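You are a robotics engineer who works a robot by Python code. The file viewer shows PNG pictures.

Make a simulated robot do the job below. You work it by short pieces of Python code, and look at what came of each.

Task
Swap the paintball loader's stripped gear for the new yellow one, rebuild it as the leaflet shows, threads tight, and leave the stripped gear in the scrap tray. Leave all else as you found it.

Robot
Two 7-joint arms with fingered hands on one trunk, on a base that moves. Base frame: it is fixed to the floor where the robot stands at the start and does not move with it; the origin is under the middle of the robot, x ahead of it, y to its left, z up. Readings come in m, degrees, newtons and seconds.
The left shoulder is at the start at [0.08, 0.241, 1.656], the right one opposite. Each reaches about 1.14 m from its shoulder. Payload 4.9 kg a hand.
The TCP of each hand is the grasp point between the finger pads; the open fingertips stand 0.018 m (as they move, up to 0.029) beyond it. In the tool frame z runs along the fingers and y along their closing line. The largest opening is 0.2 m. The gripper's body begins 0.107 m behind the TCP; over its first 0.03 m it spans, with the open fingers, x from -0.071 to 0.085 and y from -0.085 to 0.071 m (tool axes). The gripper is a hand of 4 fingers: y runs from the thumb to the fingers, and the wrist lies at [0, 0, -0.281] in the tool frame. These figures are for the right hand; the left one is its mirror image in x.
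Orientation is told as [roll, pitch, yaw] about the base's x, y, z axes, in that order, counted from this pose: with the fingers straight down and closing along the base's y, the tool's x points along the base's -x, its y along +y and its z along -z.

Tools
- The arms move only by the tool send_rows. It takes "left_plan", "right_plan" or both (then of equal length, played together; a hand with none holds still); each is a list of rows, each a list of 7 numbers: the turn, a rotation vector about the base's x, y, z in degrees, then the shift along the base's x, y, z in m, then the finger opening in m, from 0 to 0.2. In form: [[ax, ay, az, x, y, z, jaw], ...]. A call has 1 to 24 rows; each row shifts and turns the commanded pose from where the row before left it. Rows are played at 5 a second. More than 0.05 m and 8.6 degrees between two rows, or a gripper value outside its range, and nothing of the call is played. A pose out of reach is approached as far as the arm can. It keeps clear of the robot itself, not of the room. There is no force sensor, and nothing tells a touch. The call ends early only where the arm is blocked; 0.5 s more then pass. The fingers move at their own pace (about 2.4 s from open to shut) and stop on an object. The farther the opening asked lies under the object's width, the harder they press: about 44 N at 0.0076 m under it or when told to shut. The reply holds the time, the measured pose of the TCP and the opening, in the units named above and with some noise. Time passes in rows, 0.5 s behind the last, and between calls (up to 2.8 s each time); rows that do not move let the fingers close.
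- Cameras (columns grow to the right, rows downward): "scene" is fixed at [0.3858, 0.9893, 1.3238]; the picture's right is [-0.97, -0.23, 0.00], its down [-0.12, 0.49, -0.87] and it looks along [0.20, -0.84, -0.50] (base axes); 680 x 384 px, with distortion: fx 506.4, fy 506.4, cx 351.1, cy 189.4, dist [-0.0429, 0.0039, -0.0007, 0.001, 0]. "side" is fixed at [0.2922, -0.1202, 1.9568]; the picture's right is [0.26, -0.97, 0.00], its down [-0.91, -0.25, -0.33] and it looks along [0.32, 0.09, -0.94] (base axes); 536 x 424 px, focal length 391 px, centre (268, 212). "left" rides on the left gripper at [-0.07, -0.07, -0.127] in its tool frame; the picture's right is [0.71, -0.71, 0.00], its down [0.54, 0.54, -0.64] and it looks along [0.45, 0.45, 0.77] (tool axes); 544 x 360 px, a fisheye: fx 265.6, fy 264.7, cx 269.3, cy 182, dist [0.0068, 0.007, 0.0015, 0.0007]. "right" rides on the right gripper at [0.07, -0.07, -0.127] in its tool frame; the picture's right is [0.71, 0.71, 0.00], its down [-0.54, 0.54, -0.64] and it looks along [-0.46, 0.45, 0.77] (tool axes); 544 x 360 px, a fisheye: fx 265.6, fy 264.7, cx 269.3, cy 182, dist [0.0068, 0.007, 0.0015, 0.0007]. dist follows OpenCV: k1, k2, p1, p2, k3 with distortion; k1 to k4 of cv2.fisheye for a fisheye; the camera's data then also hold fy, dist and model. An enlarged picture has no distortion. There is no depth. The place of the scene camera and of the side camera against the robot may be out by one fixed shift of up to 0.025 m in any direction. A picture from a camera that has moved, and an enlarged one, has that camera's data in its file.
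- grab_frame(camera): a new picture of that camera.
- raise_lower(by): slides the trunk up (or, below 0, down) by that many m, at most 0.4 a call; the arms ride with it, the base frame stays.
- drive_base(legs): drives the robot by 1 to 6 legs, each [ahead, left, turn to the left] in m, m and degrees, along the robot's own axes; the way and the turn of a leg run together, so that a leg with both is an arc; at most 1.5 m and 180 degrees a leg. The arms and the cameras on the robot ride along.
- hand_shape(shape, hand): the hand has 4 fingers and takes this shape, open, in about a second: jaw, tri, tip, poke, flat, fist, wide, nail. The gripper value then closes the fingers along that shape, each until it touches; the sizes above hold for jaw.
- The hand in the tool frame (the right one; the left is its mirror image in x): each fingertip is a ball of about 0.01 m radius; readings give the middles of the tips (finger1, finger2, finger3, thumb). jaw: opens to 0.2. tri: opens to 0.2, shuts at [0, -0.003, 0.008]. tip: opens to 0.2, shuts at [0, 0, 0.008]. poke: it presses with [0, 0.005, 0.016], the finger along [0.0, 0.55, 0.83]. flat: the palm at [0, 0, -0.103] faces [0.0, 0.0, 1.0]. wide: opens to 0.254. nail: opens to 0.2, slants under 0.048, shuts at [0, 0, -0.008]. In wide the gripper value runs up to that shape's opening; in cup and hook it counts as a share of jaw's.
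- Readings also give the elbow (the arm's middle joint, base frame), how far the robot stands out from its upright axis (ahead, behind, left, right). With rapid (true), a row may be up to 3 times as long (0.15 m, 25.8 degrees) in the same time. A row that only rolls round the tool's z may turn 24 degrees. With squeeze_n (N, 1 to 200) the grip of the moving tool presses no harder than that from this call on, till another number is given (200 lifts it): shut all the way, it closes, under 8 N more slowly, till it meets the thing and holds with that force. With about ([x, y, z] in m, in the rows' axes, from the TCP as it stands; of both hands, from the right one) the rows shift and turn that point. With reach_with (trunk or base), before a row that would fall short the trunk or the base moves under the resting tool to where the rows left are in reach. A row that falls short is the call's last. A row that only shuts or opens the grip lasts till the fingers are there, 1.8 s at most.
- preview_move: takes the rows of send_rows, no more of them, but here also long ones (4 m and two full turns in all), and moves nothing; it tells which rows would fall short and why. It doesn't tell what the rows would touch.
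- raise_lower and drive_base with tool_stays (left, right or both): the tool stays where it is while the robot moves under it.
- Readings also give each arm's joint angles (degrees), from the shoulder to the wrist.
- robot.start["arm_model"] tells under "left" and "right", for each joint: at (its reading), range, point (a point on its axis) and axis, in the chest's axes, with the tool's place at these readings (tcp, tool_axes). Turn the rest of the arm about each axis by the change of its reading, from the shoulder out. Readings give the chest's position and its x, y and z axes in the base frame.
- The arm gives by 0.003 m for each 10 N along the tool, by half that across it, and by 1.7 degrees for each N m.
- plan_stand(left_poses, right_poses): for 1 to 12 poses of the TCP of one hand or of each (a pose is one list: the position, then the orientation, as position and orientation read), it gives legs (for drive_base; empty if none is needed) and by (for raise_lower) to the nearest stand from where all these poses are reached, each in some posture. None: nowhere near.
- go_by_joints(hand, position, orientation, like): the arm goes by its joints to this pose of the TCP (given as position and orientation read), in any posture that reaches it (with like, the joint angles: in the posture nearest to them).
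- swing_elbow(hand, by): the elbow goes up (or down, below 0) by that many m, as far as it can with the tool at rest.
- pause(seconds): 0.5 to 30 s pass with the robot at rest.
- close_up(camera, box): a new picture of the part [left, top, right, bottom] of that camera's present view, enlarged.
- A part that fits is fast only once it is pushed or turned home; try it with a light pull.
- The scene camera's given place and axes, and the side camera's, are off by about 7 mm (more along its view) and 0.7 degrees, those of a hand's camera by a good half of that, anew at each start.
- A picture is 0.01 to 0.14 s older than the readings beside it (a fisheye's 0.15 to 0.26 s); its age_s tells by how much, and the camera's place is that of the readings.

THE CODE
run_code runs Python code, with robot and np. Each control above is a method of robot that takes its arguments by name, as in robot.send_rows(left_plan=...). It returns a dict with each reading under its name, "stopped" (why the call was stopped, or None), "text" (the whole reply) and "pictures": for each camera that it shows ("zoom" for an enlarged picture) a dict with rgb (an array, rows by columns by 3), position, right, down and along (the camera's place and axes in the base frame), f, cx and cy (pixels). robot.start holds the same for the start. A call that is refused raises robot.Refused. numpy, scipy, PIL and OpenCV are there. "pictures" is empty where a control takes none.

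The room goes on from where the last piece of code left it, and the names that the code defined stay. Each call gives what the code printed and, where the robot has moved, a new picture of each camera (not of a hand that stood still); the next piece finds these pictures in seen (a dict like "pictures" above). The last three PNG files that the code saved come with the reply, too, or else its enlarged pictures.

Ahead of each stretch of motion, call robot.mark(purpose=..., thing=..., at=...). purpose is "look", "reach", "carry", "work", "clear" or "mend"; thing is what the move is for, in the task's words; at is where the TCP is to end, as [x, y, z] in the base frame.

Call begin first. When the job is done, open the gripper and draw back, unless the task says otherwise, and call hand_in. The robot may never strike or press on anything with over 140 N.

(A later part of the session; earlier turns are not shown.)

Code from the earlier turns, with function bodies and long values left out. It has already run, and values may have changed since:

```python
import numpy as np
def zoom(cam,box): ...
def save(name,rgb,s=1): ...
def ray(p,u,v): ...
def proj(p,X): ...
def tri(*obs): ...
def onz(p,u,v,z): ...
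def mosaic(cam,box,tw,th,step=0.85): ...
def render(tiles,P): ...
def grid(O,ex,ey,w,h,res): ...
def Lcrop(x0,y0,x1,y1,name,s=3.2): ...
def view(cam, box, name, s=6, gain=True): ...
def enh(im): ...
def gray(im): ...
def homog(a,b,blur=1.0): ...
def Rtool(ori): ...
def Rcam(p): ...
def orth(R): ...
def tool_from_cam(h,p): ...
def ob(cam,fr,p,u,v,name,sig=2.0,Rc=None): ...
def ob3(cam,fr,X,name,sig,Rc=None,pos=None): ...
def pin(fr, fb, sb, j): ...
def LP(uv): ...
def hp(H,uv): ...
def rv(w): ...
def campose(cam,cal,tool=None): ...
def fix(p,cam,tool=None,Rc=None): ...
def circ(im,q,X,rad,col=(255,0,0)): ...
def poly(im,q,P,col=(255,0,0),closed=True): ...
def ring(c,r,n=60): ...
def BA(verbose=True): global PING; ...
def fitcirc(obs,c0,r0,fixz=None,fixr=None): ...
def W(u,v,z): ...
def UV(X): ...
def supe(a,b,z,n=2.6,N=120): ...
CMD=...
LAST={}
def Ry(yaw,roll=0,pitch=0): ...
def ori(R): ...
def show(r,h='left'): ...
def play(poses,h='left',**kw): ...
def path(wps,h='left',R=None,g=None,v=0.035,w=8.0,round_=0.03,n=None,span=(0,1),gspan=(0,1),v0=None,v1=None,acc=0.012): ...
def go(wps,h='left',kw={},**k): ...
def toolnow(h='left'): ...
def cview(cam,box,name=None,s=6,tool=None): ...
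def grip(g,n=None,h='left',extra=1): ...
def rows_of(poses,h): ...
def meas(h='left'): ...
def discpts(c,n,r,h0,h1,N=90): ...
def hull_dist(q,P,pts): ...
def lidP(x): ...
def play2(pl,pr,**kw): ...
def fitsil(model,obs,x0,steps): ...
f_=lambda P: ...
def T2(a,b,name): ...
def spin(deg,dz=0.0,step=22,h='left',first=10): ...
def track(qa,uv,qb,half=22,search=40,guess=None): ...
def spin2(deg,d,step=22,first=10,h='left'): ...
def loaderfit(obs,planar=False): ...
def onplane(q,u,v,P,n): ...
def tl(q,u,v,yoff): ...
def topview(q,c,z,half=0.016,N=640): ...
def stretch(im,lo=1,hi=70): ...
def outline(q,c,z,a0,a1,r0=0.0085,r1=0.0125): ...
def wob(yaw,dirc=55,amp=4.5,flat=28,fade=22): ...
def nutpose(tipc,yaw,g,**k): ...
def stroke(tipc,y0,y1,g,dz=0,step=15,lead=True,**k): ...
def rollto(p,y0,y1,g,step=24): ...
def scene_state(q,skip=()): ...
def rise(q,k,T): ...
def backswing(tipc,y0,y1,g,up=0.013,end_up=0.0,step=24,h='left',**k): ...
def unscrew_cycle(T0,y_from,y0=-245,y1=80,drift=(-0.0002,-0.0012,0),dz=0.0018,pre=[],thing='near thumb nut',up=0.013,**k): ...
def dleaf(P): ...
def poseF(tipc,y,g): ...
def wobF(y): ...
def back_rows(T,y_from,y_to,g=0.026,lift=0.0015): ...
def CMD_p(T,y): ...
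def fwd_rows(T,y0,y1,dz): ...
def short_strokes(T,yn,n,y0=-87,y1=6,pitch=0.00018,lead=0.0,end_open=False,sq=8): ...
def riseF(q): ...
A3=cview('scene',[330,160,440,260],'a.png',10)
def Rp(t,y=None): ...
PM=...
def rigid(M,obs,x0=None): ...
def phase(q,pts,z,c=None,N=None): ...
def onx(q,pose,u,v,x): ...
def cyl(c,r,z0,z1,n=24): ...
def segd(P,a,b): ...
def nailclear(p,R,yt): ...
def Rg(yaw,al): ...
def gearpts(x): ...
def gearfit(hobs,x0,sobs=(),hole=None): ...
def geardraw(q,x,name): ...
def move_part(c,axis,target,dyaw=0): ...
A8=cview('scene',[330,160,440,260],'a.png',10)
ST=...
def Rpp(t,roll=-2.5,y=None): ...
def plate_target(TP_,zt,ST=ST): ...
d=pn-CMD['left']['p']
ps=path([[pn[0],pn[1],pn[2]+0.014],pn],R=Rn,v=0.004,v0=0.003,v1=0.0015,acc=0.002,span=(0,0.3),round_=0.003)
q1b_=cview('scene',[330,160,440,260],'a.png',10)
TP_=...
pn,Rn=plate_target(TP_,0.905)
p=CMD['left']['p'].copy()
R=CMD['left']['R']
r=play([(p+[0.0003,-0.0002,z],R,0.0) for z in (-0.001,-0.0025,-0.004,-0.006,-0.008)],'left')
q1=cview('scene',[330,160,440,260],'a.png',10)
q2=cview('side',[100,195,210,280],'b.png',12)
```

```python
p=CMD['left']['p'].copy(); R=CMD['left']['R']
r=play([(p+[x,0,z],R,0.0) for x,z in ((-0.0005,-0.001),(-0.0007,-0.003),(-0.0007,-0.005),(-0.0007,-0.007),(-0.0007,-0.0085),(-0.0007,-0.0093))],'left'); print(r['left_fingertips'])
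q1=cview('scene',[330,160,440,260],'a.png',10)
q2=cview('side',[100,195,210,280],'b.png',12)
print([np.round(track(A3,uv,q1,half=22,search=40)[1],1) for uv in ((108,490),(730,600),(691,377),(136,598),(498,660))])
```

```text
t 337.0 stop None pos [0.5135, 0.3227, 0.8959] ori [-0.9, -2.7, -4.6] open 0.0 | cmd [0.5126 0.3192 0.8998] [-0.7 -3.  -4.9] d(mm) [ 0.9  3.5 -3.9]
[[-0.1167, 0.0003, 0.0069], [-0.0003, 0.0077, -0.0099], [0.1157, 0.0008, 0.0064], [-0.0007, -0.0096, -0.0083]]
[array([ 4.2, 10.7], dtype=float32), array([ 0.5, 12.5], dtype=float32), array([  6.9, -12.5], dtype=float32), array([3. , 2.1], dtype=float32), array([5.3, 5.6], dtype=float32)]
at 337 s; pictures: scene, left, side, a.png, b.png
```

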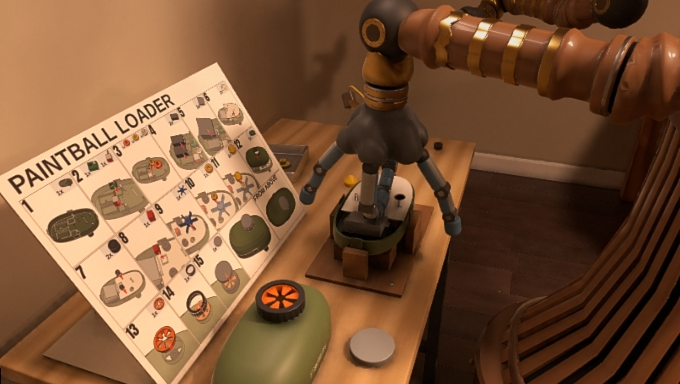

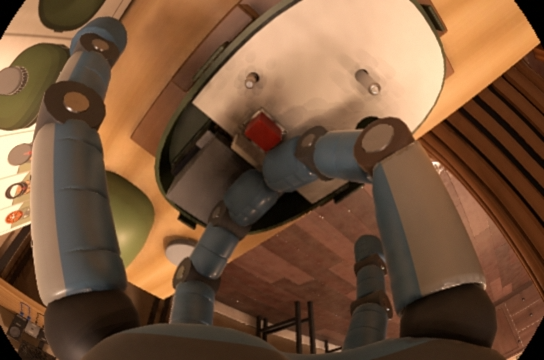

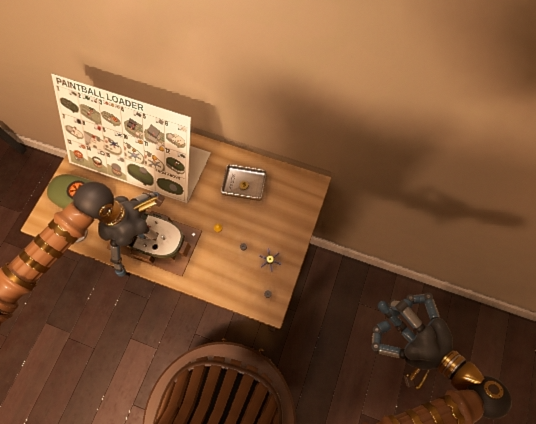

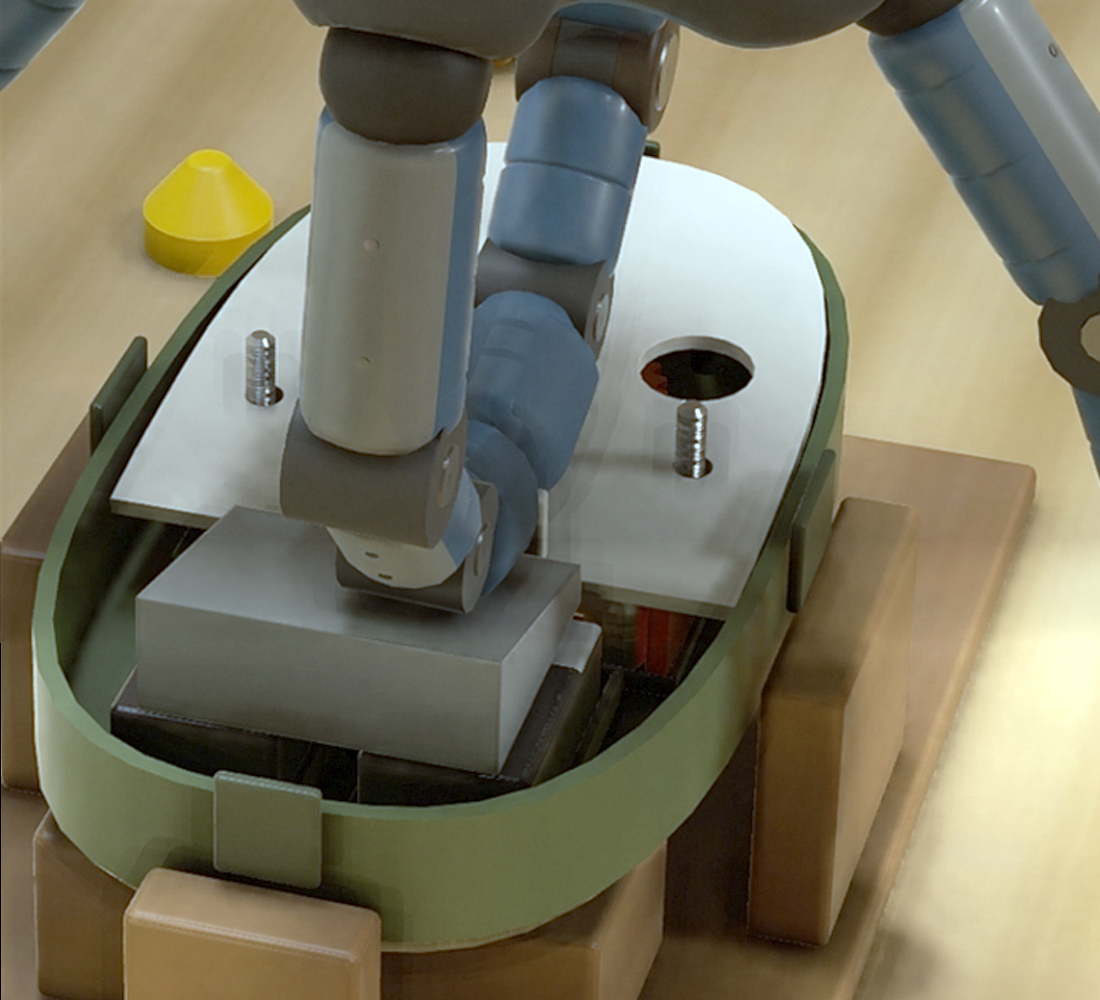

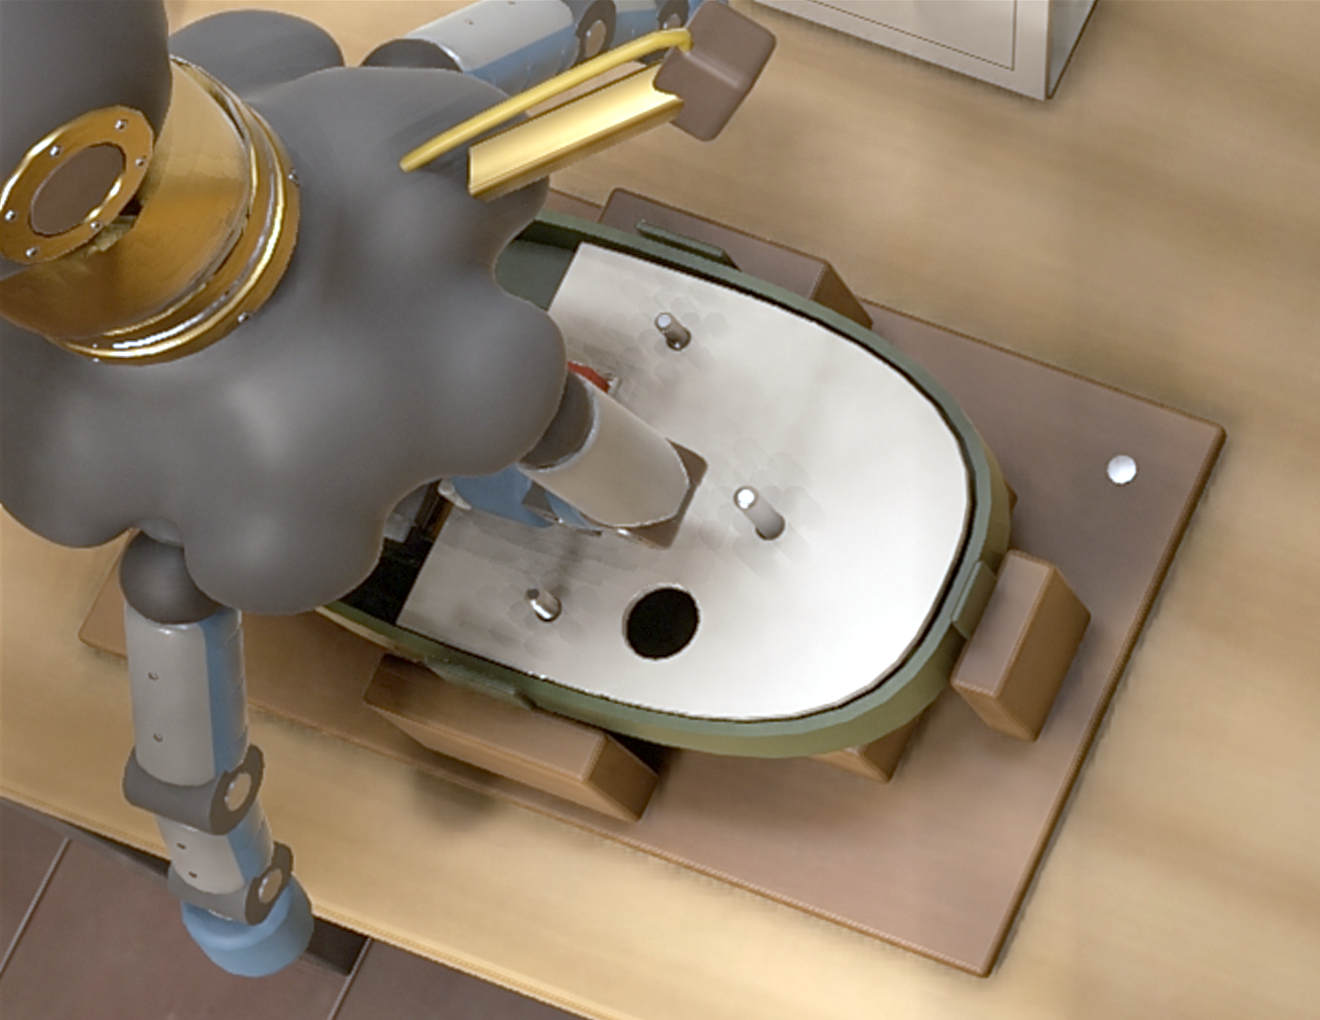

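```python
p=CMD['left']['p'].copy(); R=CMD['left']['R']
robot.mark(purpose='clear',thing='floor plate',at=[0.513,0.315,0.95])
r=play([(p+[0,0,0.0012],R,0.0),(p+[0,0,0.0026],R,0.0),(p+[0,0,0.0026],R,0.014)],'left'); print(r['left_fingertips'])
r=go([[p[0],p[1],0.93],[0.515,0.27,0.955]],R=Ry(-10),v=0.025,v0=0.004,v1=0.01,acc=0.006,span=(0.4,1),round_=0.02)
q1=cview('scene',[330,160,440,260],'a.png',10)
q3=cview('left',[170,40,400,250],'c.png',5,tool=meas())
TL_,x=scene_state(q1,skip=('nutF',))
```

```text
t 338.9 stop None pos [0.5138, 0.3225, 0.8976] ori [-0.8, -2.6, -4.8] open 0.0142 | cmd [0.5126 0.3192 0.9024] [-0.7 -3.  -4.9] d(mm) [ 1.2  3.3 -4.8]
[[-0.1429, -0.0005, -0.0105], [-0.0009, 0.0156, -0.0074], [0.1457, 0.0007, -0.0131], [0.0003, -0.017, -0.008]]
t 340.6 stop None pos [0.5156, 0.2729, 0.9519] ori [0.0, 0.0, -9.8] open 0.0136 | cmd [0.515 0.27  0.955] [  0.   0. -10.] d(mm) [ 0.6  2.9 -3.1]
['plateF', 'rampA', 'rampB', 'ribF']
shift mm [-0.9  0.3  0. ] rot deg [ 0.    0.   -1.76] rms mm 0.44
at 341 s; pictures: scene, left, side, a.png, c.png
```

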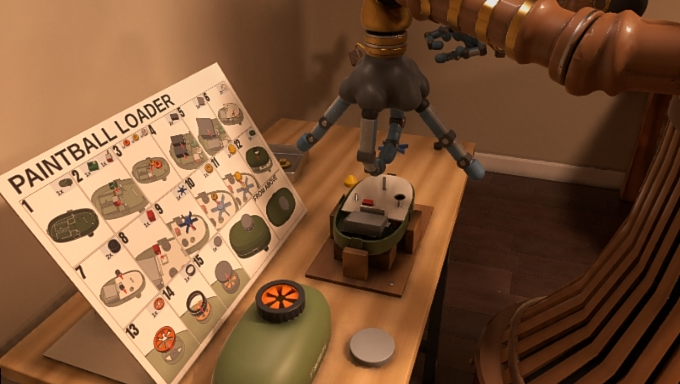

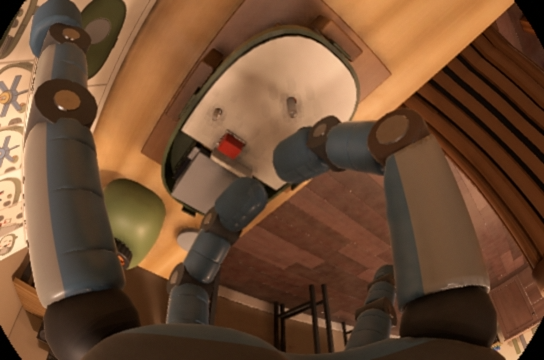

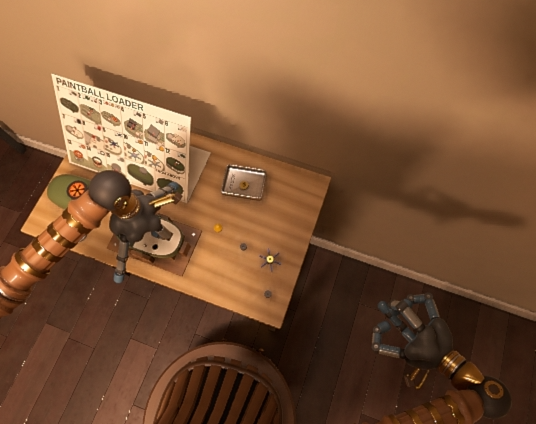

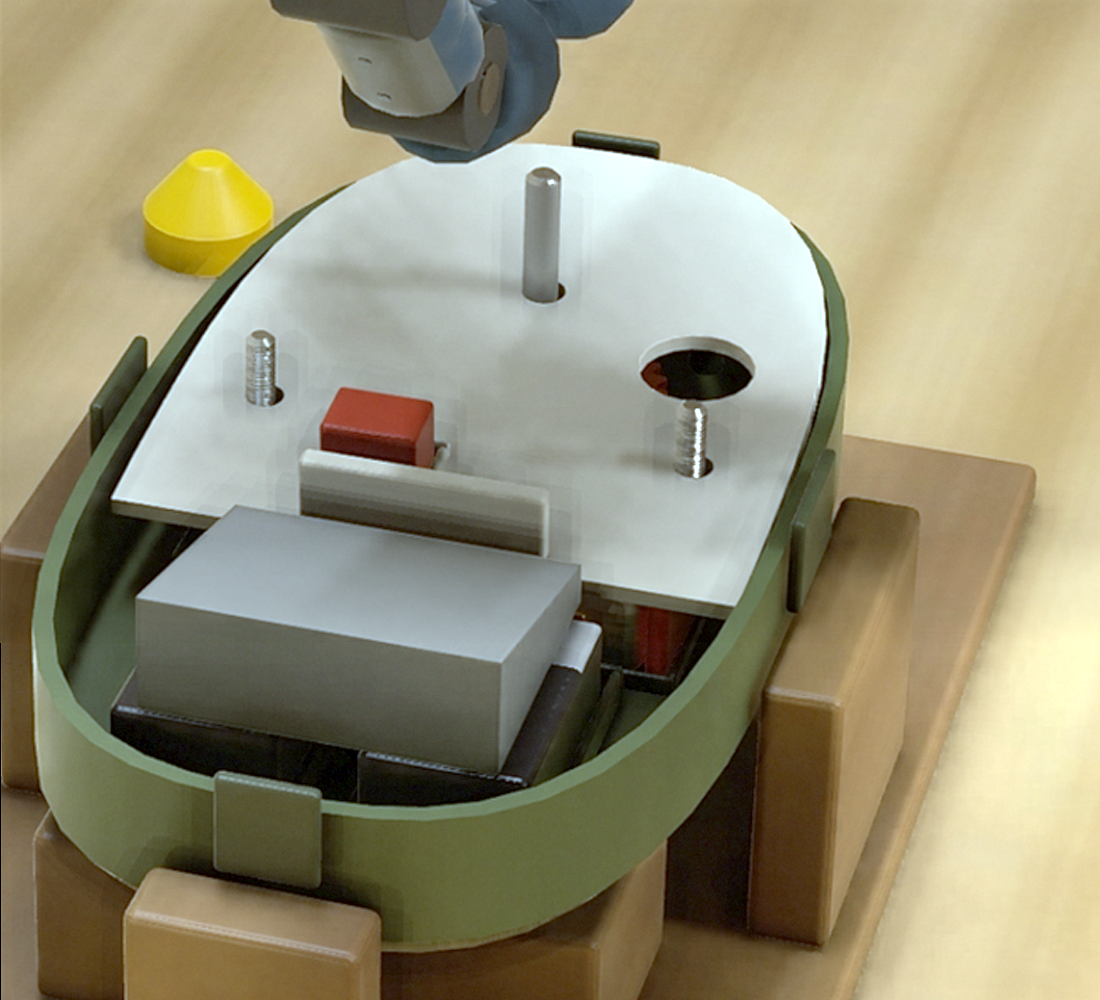

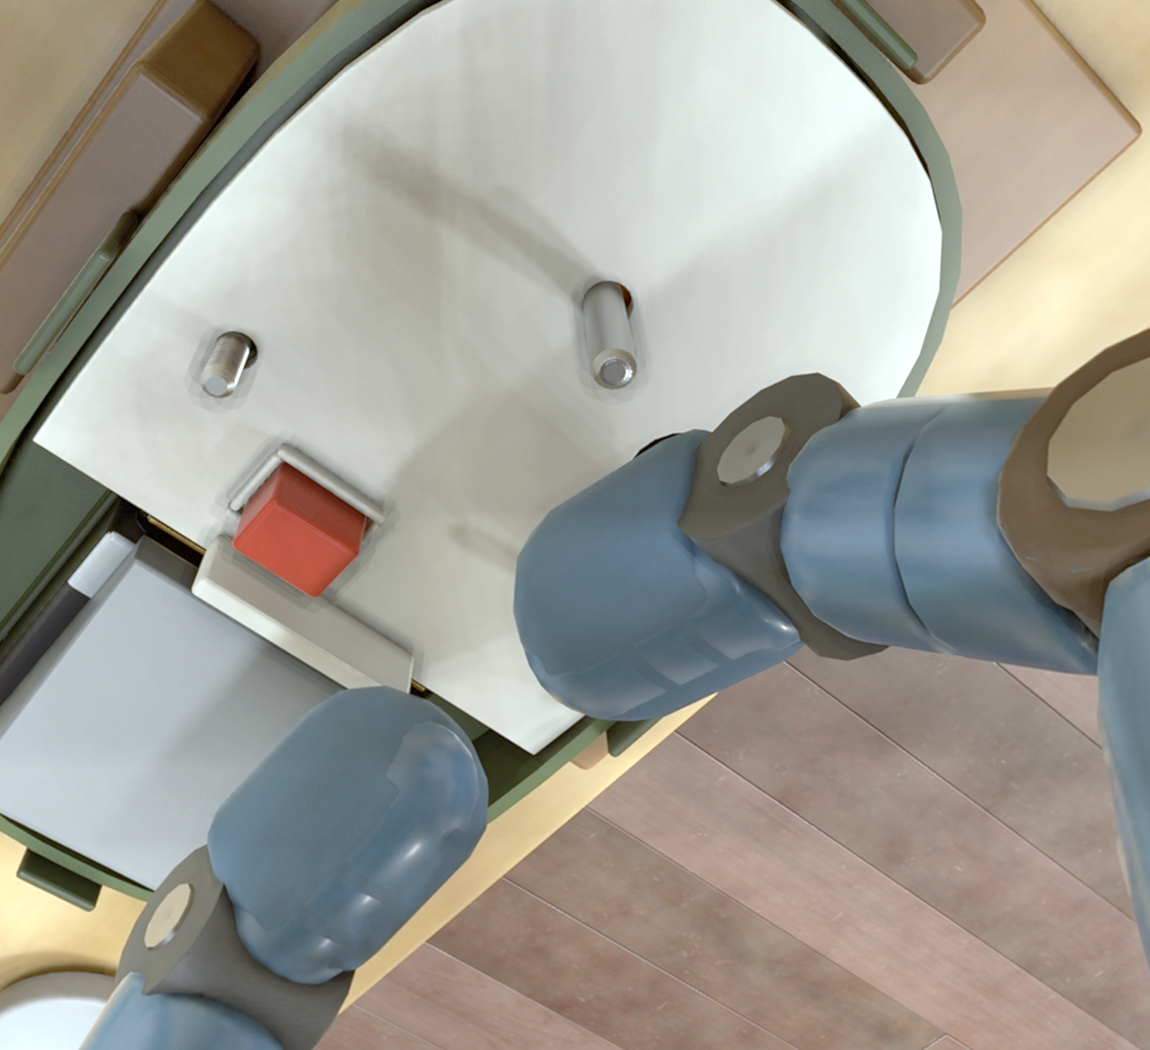

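```python
robot.mark(purpose='mend',thing='floor plate',at=[0.495,0.24,0.907])
r=robot.hand_shape(shape='tip',hand='left'); LAST.update(r); CMD['left']['g']=0.2
NP=np.array([0.4925,0.2355,0.9145])
ps=path([[NP[0],NP[1],0.955],NP+[0,0,0.012]],g=0.006,v=0.008,v0=0.005,v1=0.004,gspan=(0,0.05),n=14,round_=0.02)
r=play(ps,'left'); print(r['left_fingertips'])
q1=cview('scene',[330,160,440,260],'a.png',10)
```

```text
t 344.9 stop None pos [0.4934, 0.238, 0.9222] ori [-0.1, -0.1, -9.7] open 0.0125 | cmd [0.4925 0.2355 0.9265] [  0.   0. -10.] d(mm) [ 0.9  2.5 -4.3]
[[-0.1418, -0.0002, -0.0086], [-0.0003, 0.0119, 0.0077], [0.1449, 0.0005, -0.012], [-0.0003, -0.0154, 0.0069]]
at 345 s; pictures: scene, left, side, a.png
```

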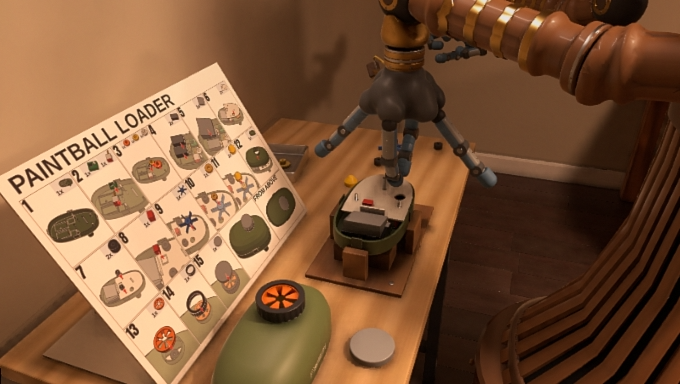

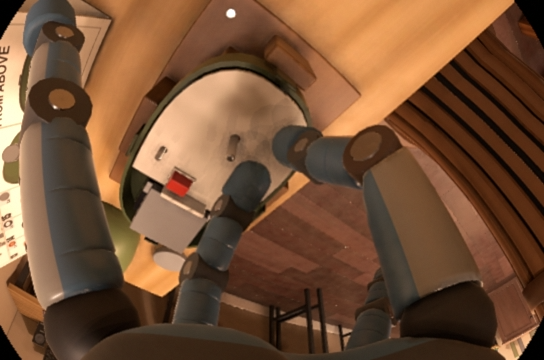

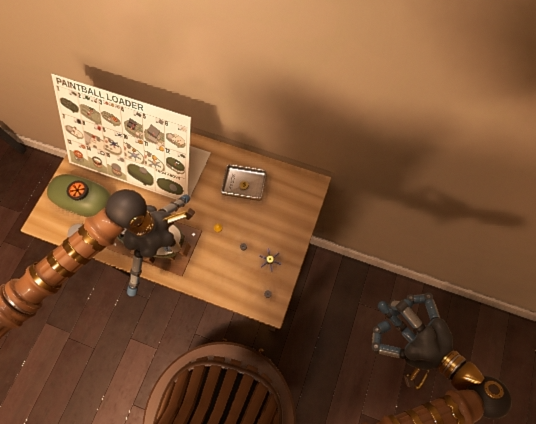

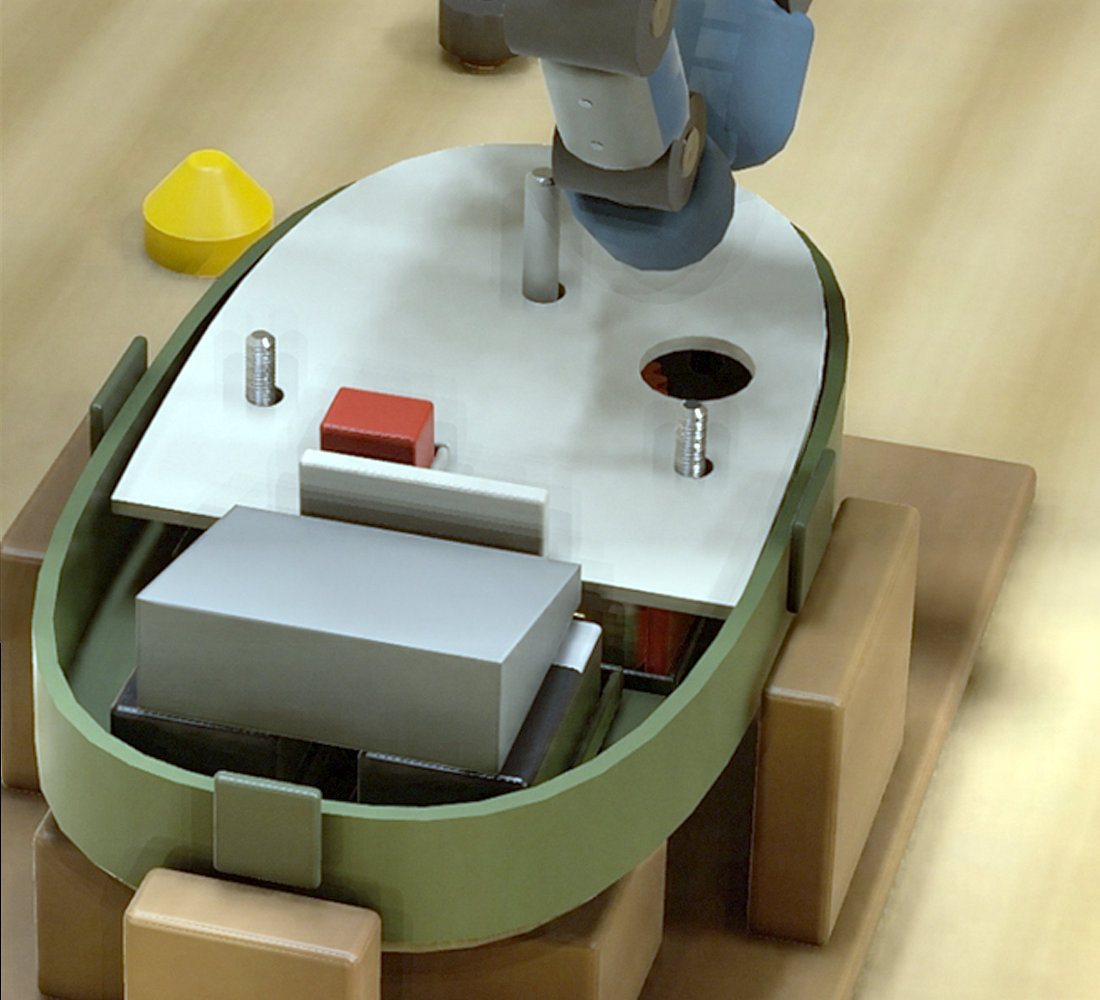

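```python
import inspect
print(CMD)
print(meas('left'))
A=cview('scene',[330,160,440,260],'a.png',10)
B=cview('side',[100,195,210,280],'b.png',12)
```

```text
{'left': {'p': array([0.4925, 0.2355, 0.9265]), 'R': array([[-0.9848,  0.1736, -0.    ],
       [ 0.1736,  0.9848,  0.    ],
       [-0.    , -0.    , -1.    ]]), 'g': 0.006000000000000005}, 'right': {'p': array([ 0.48, -0.38,  0.95]), 'R': array([[-0.8192,  0.2424,  0.5198],
       [ 0.5736,  0.3462,  0.7424],
       [ 0.    ,  0.9063, -0.4226]]), 'g': 0.0}}
(array([0.4934, 0.238 , 0.9222]), array([[-0.9857,  0.1685,  0.0014],
       [ 0.1685,  0.9857, -0.002 ],
       [-0.0017, -0.0017, -1.    ]]))
at 345 s; pictures: a.png, b.png
```

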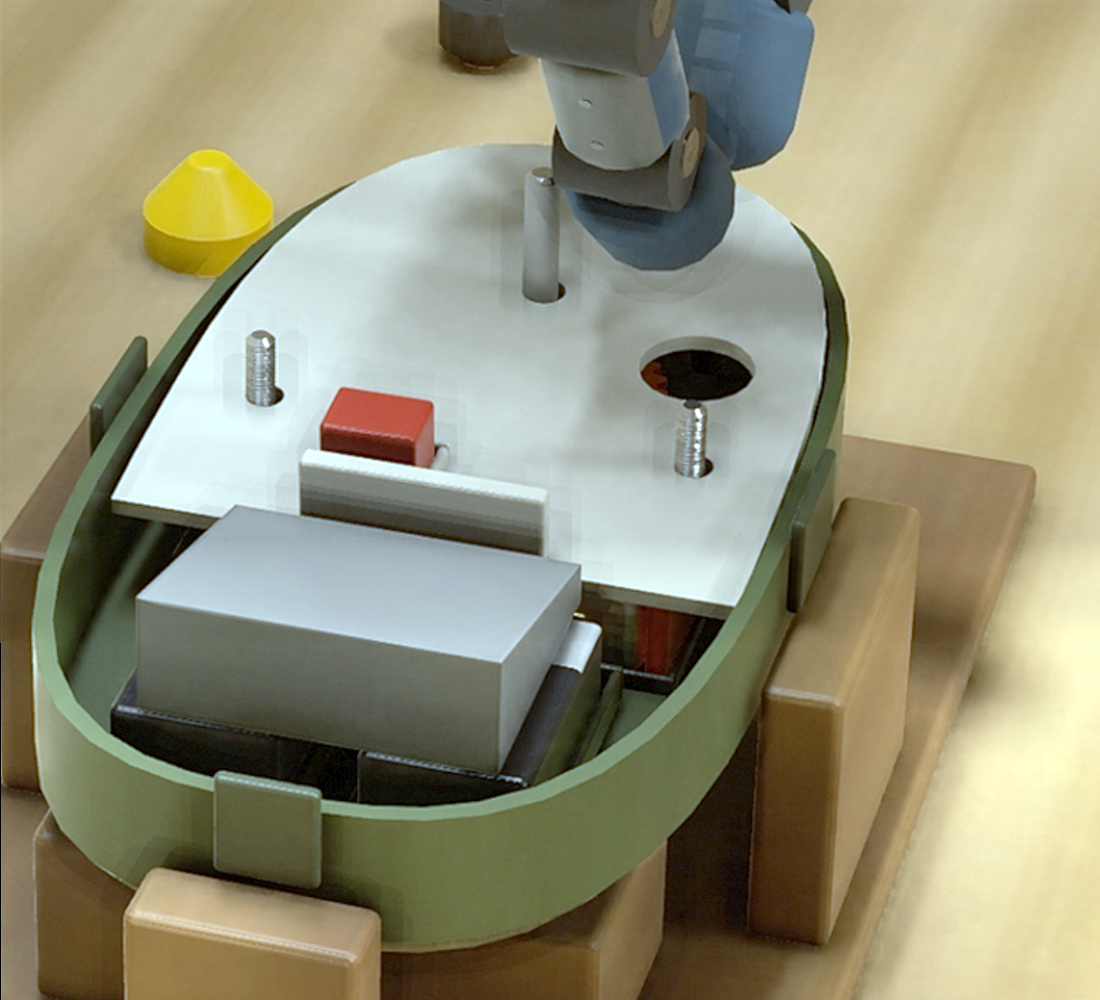

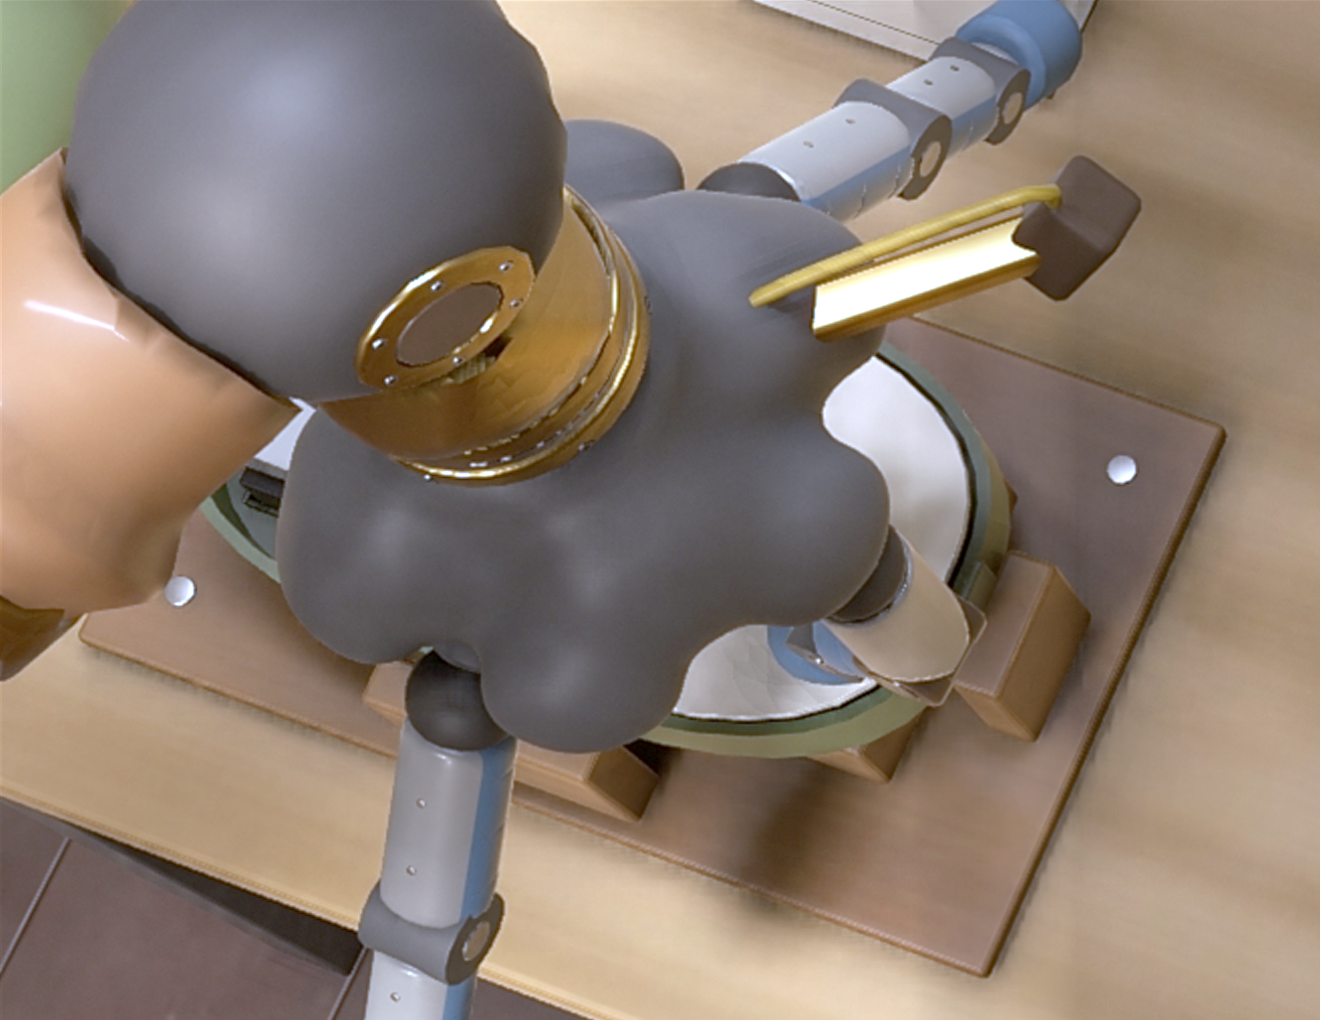

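```python
from PIL import Image
Image.fromarray(A3['rgb']).save('a3.png')
print(LAST['text'])
L=cview('left',[170,60,370,260],'l.png',5,tool=meas('left'))
```

```text
time_s: 344.9
left_position: [0.4934, 0.238, 0.9222]
left_orientation: [-0.1, -0.1, -9.7]
left_opening: 0.0125
left_shape: tip
left_fingertips: [[-0.1418, -0.0002, -0.0086], [-0.0003, 0.0119, 0.0077], [0.1449, 0.0005, -0.012], [-0.0003, -0.0154, 0.0069]]
left_joint angles: [85.2, 30.9, -111.6, 111.4, 28.7, -97.8, 114.2]
left_elbow: [0.135, 0.4522, 1.1841]
right_position: [0.479, -0.3764, 0.9517]
right_orientation: [64.7, 0.0, -35.2]
right_opening: 0.0001
right_shape: poke
right_fingertips: [[0.0339, -0.0008, -0.0386], [-0.0001, 0.0348, -0.0389], [-0.0339, -0.0003, -0.039], [0.0006, -0.0004, 0.0078]]
right_joint angles: [86.0, -4.1, -29.6, 91.6, 60.7, -108.2, -101.3]
right_elbow: [0.1008, -0.2454, 1.1246]
left joints allow a turn about the tool's z of: [340.0, -80.0]
trunk travel left (down, up): [-0.594, 0.246]
robot x, y, heading: [-0.0003, -0.0005, -0.1]
stands out: [0.649, 0.3, 0.542, 0.647]
chest position: [0.0035, -0.0005, 1.5757]
chest axes: [[1.0, 0.0, -0.0024], [0.0, 1.0, 0.0], [0.0024, 0.0, 1.0]]
at 345 s; pictures: a3.png, l.png
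```

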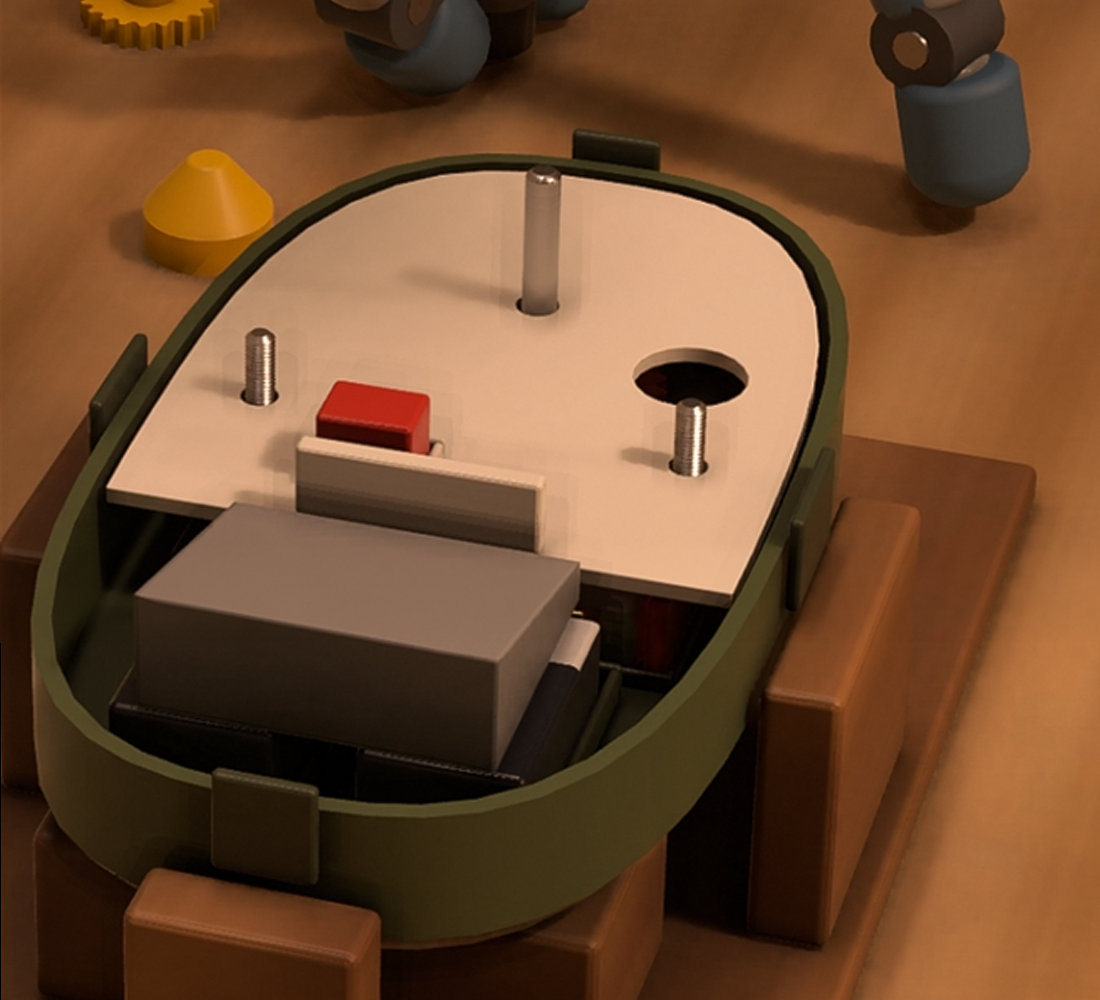

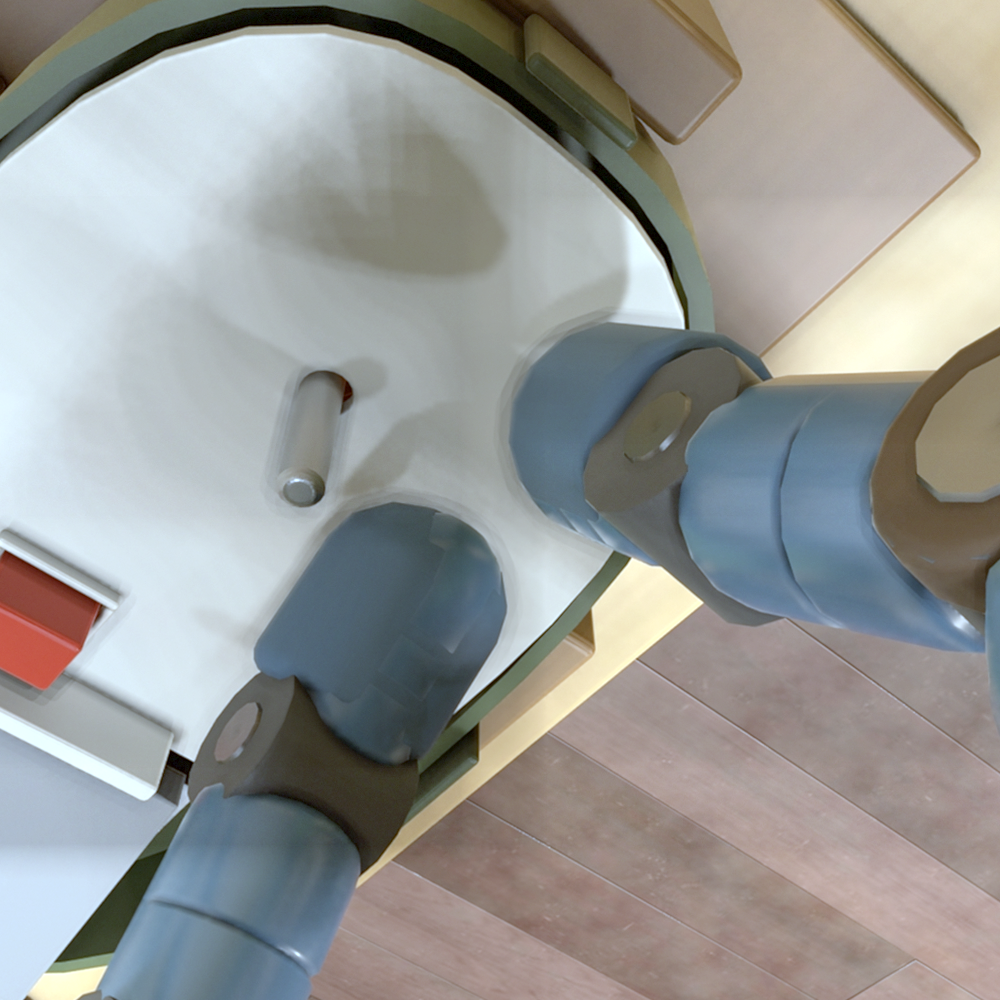

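```python
robot.mark(purpose='mend',thing='white floor plate',at=[0.495,0.2365,0.911])
R0=CMD['left']['R']; g=CMD['left']['g']
ps=[(np.array(p),R0,g) for p in [(0.4925,0.2355,0.921),(0.4925,0.2355,0.917),(0.4925,0.2355,0.9145),(0.4932,0.2358,0.9138),(0.494,0.2361,0.9132),(0.4948,0.2364,0.9126)]]
r=play(ps,'left')
A=cview('scene',[330,160,440,260],'a.png',10)
L=cview('left',[170,60,370,260],'l.png',5,tool=meas('left'))
print(r['left_fingertips'])
```

```text
t 346.6 stop None pos [0.4959, 0.2392, 0.9096] ori [-0.1, -0.1, -9.7] open 0.0068 | cmd [0.4948 0.2364 0.9126] [0. 0. 0.] d(mm) [ 1.1  2.8 -3. ]
[[-0.1424, 0.0, -0.0095], [0.0003, 0.0134, 0.0078], [0.1464, 0.0002, -0.0132], [-0.0004, -0.013, 0.0081]]
at 347 s; pictures: scene, left, side, a.png, l.png
```

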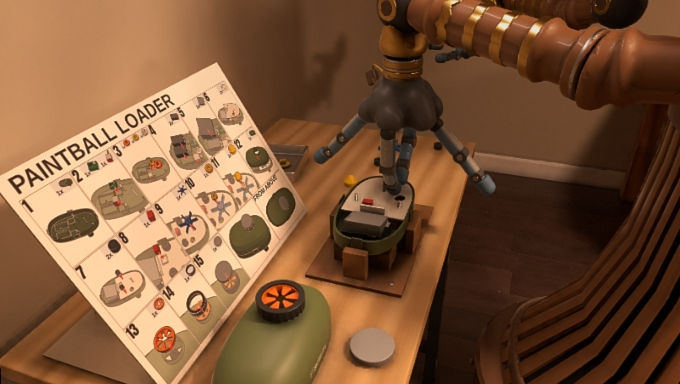

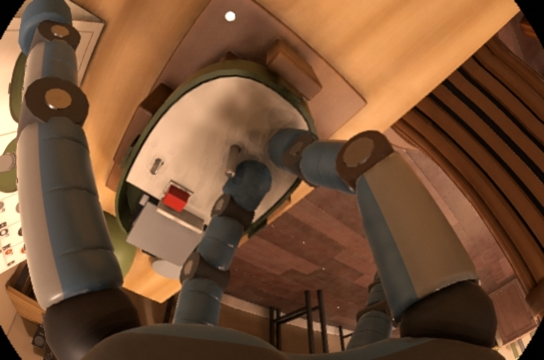

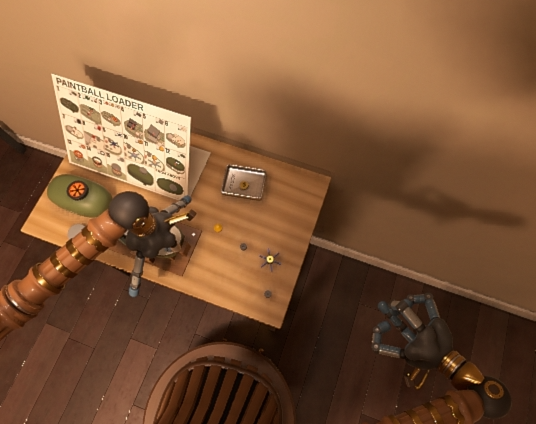

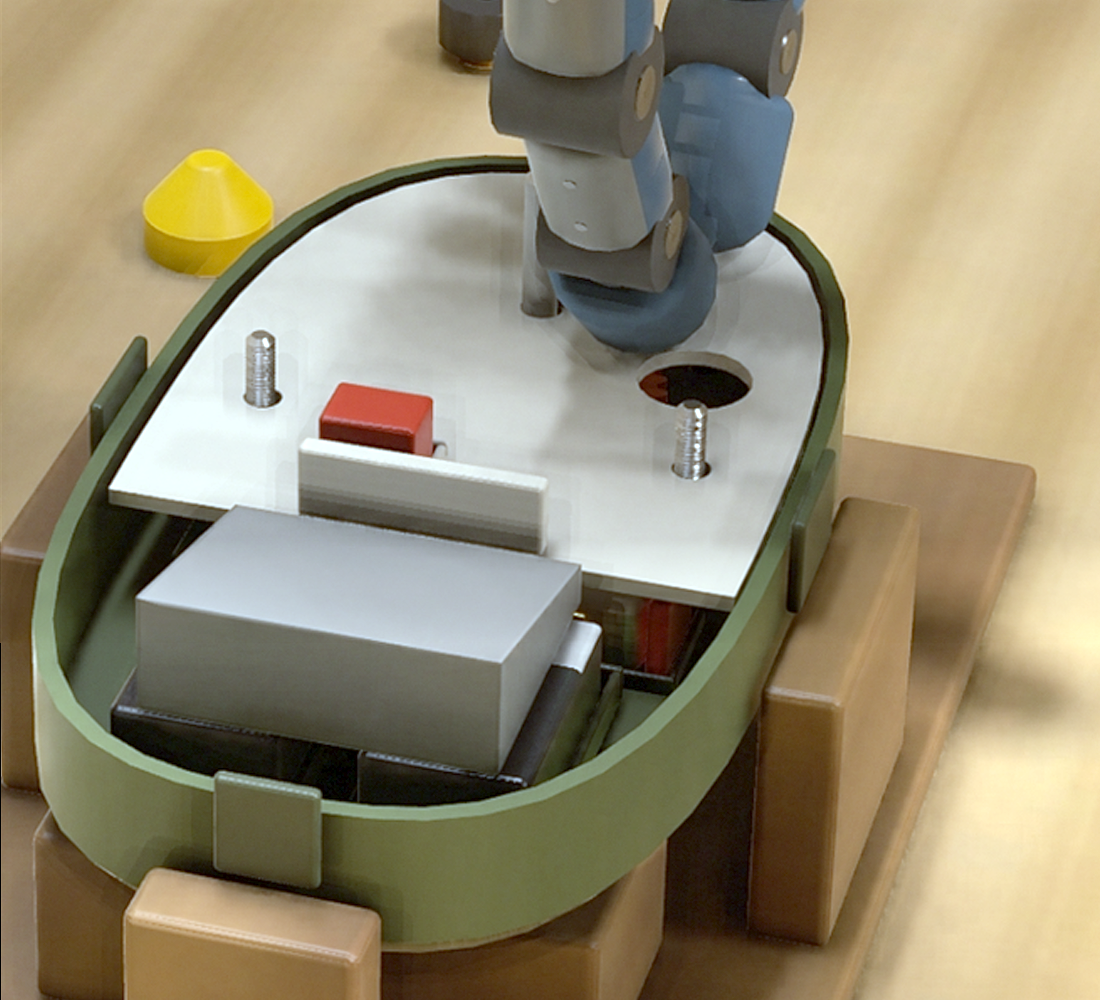

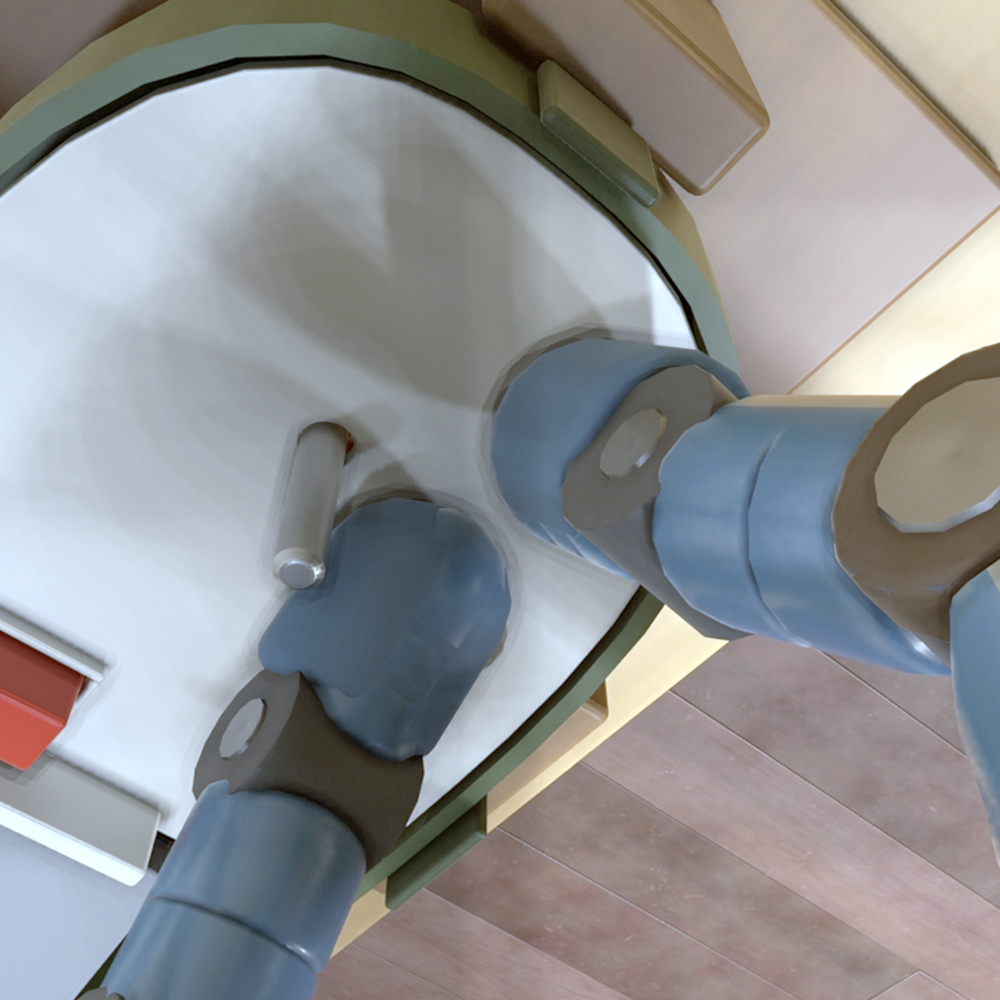

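```python
robot.mark(purpose='reach',thing='far thumb nut',at=[0.566,0.028,0.8425])
r=go([(0.4945,0.235,0.948),(0.555,0.07,0.935),(0.5655,0.027,0.89),(0.5655,0.027,0.858)],R=Ry(-25),g=0.03,span=(0.2,0.8),gspan=(0.25,0.6),v=0.04)
A4=cview('scene',[330,160,440,260],'a.png',10)
B4=cview('side',[100,195,210,280],'b.png',12)
L=cview('left',[215,100,325,210],'l.png',8,tool=meas('left'))
print(r['left_fingertips'])
```

```text
t 349.6 stop None pos [0.5667, 0.0296, 0.8541] ori [-0.2, 0.2, -34.7] open 0.031 | cmd [0.5655 0.027  0.858 ] [  0.   0. -25.] d(mm) [ 1.2  2.6 -3.9]
[[-0.1438, -0.0001, -0.0107], [-0.0001, 0.0236, 0.0088], [0.1464, 0.0002, -0.0132], [0.0003, -0.0237, 0.0072]]
at 350 s; pictures: scene, left, side, a.png, b.png, l.png
```

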